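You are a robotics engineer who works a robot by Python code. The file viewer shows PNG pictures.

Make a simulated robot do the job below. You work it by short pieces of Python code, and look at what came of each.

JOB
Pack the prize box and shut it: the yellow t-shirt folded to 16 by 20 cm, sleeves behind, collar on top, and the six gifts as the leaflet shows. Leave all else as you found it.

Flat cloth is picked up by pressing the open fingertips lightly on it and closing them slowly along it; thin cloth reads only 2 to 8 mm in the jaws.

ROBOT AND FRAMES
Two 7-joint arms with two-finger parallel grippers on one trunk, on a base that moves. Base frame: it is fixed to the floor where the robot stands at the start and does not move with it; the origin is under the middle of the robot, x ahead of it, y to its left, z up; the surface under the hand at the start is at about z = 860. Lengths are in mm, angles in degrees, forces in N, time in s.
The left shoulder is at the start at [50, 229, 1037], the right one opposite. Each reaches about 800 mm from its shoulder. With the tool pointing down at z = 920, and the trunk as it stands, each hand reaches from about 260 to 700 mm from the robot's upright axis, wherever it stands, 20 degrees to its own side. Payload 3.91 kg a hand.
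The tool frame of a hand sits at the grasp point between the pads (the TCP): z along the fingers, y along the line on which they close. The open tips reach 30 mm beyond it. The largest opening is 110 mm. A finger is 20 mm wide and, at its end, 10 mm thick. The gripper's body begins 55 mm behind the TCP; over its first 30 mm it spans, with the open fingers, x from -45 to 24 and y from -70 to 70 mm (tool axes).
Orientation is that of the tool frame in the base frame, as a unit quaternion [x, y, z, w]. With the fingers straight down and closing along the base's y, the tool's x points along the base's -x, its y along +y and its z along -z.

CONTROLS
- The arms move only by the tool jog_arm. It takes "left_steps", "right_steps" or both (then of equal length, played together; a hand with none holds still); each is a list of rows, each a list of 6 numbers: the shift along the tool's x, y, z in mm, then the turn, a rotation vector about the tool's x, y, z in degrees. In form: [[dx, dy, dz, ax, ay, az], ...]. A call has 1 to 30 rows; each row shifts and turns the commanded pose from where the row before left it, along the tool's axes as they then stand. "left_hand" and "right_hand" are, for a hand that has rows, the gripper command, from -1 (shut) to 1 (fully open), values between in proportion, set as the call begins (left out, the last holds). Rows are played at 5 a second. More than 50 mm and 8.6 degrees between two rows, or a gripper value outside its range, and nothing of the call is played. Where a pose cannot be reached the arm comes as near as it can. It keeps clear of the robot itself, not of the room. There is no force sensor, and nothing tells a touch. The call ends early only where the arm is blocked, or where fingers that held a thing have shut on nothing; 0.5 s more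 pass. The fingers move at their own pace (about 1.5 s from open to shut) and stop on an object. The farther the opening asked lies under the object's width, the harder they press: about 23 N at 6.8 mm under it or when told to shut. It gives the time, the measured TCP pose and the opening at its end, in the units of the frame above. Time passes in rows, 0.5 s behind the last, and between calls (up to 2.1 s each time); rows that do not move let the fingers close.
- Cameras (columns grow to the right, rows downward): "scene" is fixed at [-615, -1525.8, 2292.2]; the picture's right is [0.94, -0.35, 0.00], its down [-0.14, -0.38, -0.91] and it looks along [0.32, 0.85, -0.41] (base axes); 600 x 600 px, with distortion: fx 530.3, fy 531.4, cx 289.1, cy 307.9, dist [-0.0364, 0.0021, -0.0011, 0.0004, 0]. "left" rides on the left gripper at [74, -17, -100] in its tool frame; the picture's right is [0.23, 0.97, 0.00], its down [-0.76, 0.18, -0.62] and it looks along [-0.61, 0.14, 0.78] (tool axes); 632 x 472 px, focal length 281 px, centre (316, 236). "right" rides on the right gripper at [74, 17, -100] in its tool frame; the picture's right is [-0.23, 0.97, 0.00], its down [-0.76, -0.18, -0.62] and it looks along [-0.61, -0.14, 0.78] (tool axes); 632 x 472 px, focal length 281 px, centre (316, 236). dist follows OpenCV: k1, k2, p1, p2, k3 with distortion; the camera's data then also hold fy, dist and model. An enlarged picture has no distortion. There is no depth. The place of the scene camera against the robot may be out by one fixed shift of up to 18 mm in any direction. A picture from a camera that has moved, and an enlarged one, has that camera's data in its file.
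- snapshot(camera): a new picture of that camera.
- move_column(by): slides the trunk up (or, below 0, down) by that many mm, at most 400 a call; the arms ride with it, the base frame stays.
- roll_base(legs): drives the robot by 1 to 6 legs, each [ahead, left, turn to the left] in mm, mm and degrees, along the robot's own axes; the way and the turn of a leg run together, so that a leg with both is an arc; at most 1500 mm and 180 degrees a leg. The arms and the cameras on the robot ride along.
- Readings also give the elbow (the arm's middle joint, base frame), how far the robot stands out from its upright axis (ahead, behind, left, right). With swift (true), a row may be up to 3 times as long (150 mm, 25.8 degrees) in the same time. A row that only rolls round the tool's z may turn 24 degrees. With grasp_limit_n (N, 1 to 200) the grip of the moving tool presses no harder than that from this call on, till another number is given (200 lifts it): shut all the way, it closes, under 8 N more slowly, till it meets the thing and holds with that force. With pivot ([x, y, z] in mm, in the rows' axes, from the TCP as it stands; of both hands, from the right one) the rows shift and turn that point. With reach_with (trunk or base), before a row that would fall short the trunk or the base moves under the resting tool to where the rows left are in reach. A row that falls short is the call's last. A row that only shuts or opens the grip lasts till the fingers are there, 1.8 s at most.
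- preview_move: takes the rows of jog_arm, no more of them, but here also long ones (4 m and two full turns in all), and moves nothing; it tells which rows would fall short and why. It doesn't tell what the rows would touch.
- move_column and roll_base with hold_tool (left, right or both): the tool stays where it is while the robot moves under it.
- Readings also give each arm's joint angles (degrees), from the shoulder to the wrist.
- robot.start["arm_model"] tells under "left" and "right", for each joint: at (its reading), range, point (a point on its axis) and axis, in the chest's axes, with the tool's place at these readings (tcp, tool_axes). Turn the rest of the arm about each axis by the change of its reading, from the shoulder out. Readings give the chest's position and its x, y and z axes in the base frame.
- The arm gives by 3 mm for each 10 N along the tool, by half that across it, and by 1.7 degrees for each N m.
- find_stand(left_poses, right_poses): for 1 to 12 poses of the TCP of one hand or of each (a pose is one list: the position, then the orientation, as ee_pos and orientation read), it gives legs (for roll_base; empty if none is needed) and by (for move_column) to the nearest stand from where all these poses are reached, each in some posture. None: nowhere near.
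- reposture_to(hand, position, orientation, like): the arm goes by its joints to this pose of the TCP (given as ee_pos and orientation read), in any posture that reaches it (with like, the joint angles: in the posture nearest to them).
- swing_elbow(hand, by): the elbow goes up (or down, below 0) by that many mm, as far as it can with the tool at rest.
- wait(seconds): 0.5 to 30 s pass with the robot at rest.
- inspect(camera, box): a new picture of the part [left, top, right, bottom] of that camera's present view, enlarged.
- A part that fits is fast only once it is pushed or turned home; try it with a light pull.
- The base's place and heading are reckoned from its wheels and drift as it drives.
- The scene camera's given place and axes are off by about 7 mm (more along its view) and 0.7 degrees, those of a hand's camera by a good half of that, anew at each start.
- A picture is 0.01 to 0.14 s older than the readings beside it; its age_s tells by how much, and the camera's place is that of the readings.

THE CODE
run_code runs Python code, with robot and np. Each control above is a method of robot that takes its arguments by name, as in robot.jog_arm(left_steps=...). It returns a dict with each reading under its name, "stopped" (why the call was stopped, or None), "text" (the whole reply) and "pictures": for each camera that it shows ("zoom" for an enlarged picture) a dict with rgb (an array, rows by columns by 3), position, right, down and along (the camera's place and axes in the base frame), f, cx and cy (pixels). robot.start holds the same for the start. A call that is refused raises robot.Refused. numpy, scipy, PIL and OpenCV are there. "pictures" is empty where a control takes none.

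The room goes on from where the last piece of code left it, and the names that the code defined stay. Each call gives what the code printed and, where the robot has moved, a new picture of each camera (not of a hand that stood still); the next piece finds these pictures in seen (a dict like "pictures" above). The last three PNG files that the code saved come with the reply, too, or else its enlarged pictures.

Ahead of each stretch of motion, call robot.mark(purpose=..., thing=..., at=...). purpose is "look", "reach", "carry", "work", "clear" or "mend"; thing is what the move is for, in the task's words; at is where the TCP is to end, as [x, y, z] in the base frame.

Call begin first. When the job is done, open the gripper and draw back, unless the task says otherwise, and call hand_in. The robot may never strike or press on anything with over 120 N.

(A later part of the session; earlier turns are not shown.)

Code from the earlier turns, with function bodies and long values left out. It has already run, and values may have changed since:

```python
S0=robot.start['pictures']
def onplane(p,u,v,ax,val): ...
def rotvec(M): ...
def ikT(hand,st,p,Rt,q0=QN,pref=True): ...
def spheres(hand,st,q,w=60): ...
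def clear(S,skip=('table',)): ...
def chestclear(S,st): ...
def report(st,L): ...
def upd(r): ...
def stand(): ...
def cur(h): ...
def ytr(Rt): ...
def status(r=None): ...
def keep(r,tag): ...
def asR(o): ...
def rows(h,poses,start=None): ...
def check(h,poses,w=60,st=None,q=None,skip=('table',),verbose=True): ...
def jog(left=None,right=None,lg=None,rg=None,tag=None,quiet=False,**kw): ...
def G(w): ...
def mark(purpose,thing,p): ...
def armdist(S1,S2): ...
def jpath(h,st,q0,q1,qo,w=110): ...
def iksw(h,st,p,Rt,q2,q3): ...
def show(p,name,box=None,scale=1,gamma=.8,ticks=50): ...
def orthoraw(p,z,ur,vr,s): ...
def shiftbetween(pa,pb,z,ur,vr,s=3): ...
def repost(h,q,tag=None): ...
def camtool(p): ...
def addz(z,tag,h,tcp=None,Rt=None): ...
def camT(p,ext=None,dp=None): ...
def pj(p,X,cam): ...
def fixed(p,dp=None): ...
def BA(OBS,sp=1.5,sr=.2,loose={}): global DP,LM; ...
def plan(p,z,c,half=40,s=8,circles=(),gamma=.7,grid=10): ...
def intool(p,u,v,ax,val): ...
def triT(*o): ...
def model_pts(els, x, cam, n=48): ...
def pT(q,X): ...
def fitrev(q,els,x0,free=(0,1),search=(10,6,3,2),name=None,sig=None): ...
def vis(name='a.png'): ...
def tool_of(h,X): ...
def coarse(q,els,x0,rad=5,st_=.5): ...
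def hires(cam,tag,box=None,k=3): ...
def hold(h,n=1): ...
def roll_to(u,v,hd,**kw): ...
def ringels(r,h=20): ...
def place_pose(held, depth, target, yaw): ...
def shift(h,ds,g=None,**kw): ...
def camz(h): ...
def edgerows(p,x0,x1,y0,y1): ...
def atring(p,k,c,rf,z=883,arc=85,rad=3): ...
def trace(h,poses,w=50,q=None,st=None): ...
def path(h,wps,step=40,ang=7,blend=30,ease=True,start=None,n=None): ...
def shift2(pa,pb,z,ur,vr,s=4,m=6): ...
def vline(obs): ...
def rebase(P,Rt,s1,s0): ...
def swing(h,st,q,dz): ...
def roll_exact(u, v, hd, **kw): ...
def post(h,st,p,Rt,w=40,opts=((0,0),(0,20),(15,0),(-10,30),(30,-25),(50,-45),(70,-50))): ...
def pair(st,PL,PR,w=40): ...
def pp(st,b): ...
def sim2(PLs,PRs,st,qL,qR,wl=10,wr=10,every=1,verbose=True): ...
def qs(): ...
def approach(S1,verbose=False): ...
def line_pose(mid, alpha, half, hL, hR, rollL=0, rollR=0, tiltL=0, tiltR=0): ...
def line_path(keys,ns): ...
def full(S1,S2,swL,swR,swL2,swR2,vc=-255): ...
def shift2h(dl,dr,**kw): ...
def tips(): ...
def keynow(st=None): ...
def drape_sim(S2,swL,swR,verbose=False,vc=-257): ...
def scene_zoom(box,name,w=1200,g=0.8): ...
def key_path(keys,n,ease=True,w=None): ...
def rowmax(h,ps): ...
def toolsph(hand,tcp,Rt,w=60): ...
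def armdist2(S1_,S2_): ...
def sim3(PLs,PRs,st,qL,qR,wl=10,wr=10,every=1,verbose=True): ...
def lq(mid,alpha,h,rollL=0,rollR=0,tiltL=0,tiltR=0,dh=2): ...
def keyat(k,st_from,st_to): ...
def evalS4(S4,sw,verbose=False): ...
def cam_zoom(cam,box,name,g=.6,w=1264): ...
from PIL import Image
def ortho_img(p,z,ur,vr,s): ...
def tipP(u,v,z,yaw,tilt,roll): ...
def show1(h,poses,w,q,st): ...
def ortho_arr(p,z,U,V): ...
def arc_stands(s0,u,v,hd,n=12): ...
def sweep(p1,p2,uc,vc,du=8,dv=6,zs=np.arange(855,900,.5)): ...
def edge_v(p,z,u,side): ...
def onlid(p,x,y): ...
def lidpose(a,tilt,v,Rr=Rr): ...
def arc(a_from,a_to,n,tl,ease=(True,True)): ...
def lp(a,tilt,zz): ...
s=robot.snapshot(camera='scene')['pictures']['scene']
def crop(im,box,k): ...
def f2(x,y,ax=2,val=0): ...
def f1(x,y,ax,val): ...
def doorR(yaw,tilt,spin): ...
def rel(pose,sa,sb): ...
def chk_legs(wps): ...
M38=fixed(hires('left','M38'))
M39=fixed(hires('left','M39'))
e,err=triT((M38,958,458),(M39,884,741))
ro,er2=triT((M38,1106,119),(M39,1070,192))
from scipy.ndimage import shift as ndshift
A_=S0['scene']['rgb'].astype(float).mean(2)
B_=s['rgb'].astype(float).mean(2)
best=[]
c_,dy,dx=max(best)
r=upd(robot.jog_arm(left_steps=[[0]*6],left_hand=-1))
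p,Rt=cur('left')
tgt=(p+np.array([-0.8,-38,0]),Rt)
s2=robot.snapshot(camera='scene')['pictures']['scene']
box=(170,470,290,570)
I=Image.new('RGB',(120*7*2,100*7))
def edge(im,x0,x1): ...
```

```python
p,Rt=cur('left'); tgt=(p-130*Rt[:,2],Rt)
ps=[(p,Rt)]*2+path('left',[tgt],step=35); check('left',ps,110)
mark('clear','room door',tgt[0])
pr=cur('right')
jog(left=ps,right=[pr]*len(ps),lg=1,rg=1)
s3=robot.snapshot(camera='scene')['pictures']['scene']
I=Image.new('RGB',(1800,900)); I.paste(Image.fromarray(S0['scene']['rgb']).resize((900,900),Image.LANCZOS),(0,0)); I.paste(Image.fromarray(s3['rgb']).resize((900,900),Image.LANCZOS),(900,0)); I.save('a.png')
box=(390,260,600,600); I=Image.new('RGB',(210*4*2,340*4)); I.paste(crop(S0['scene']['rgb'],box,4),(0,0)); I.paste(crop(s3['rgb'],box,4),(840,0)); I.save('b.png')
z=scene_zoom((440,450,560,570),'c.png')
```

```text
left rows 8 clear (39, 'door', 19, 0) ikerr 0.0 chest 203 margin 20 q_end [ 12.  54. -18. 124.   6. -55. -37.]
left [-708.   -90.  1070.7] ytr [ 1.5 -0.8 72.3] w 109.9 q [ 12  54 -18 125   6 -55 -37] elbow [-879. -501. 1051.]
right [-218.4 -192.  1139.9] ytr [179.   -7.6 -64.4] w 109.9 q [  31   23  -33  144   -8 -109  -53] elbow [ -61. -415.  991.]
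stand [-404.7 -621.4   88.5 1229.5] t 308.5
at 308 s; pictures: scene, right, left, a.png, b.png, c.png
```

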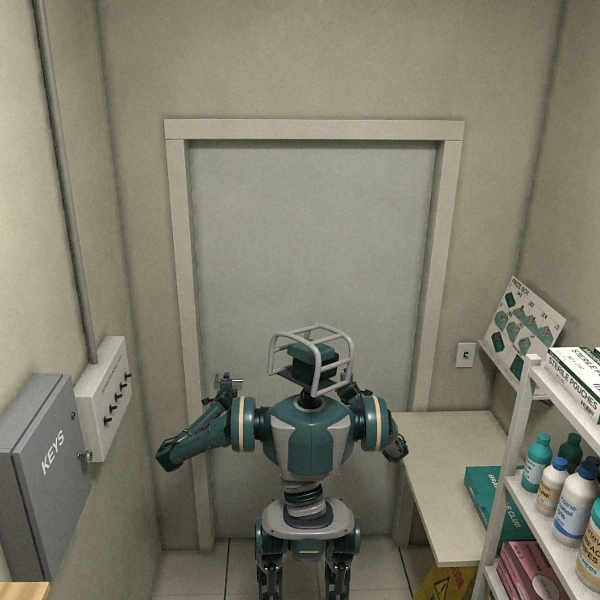

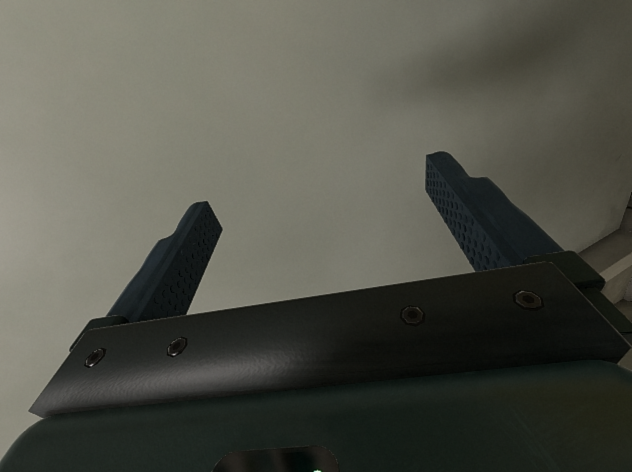

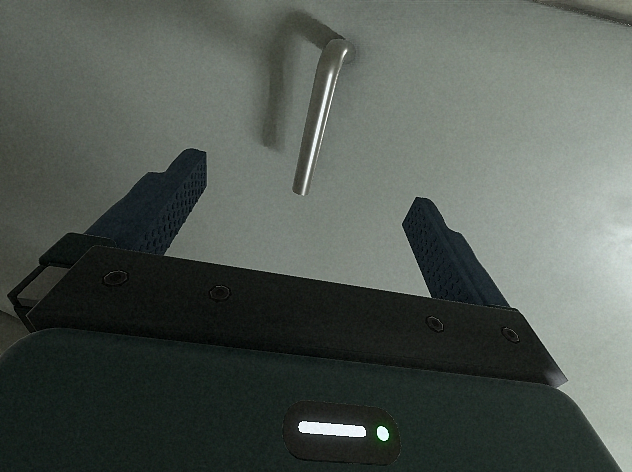

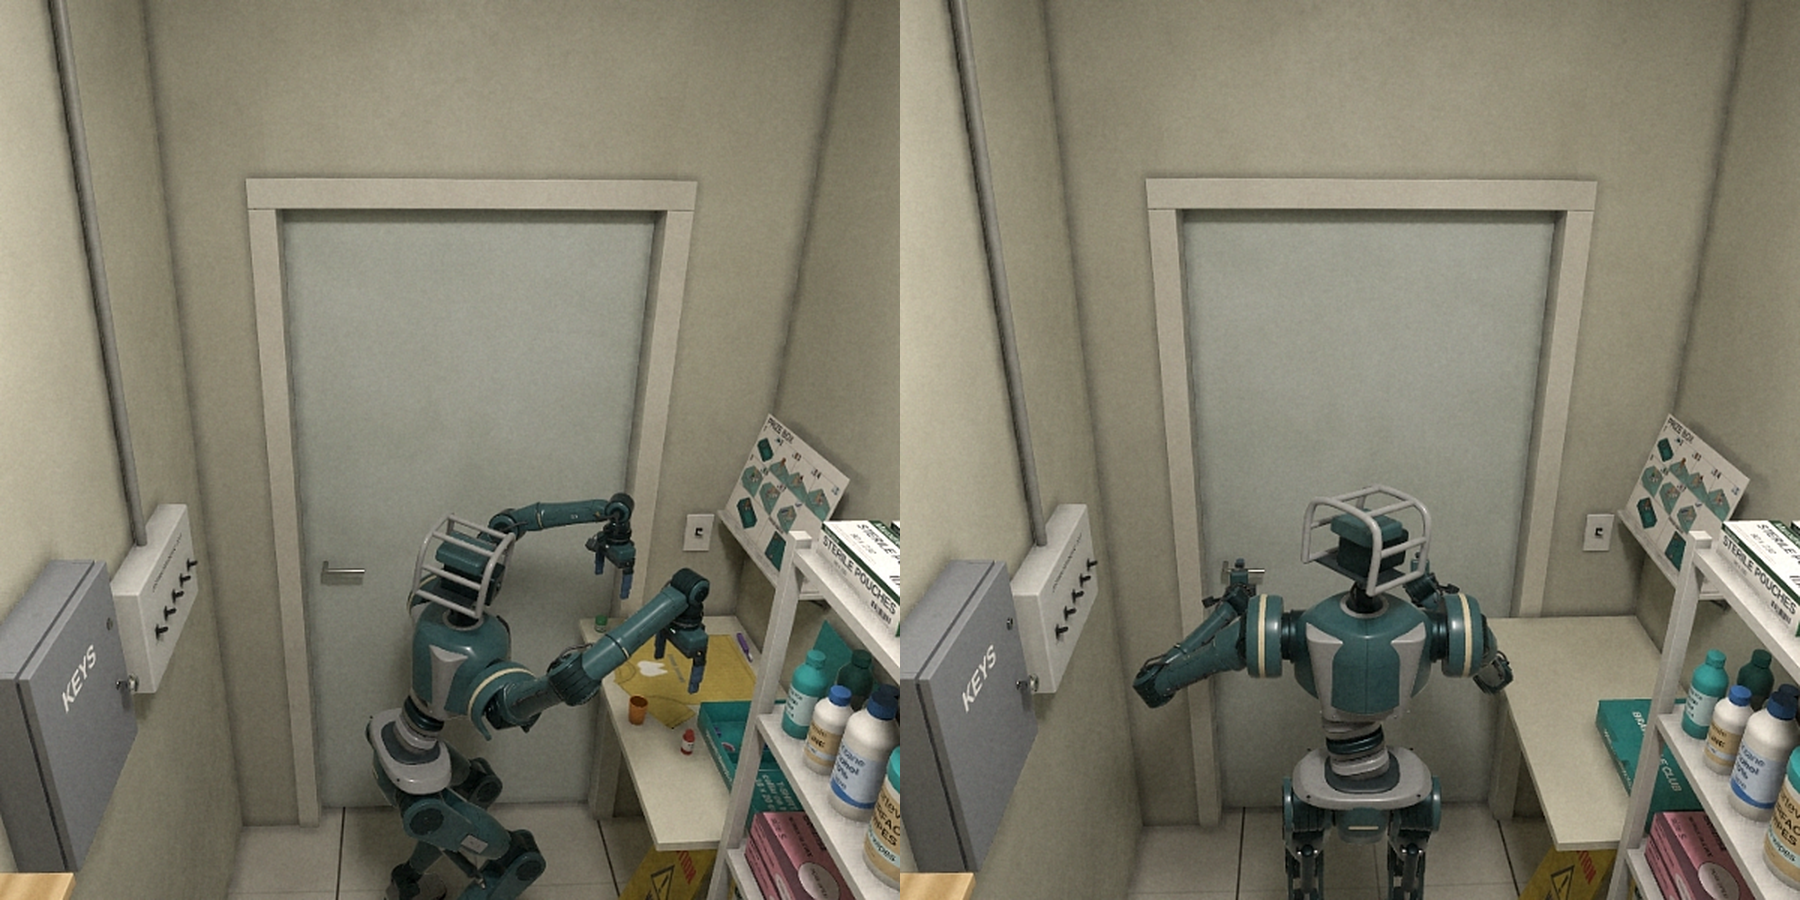

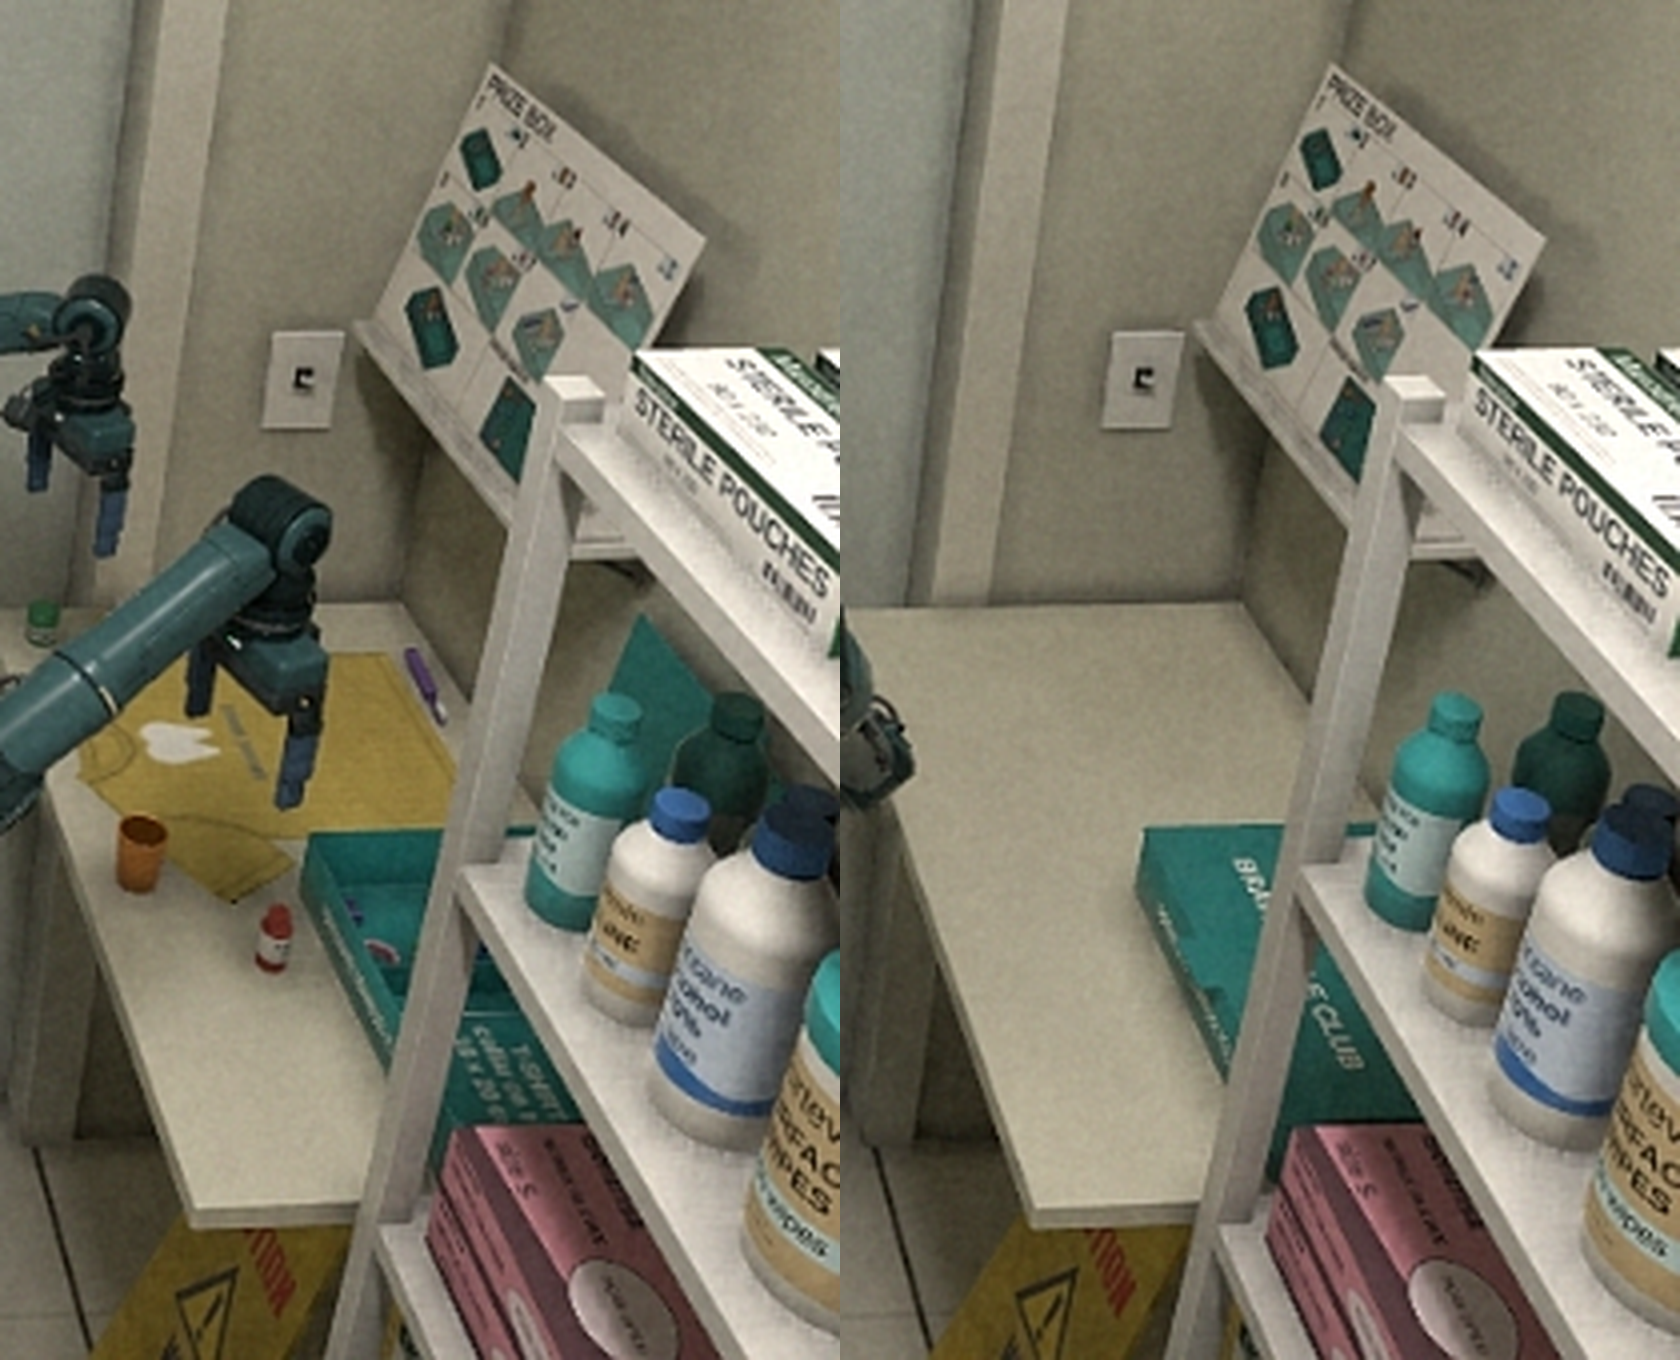

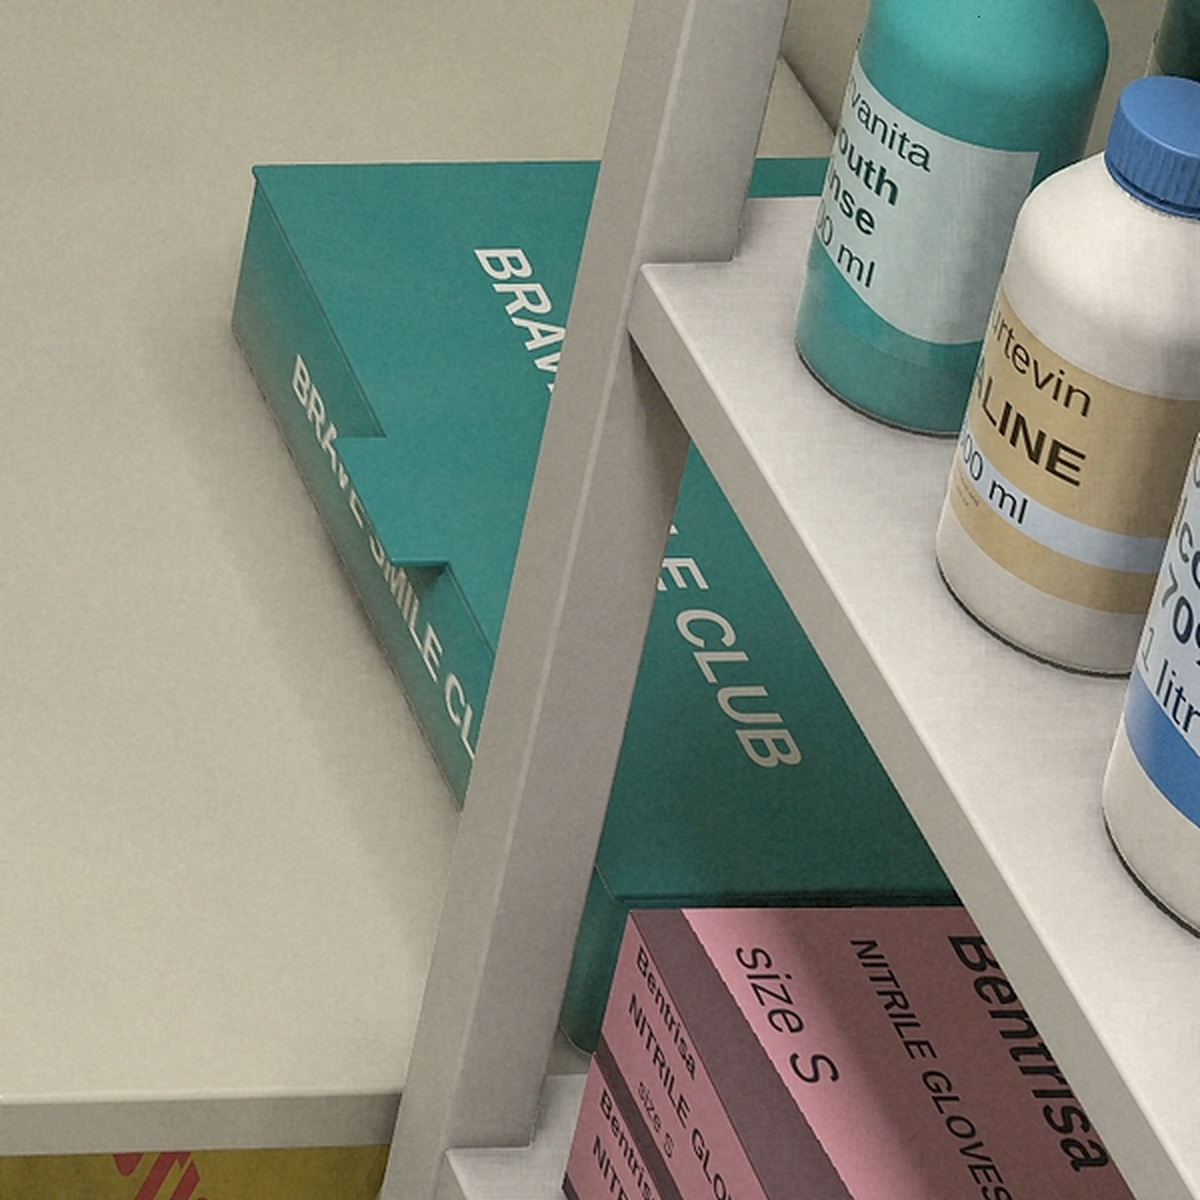

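Request:
hand_in()

```text
Handed in.
```

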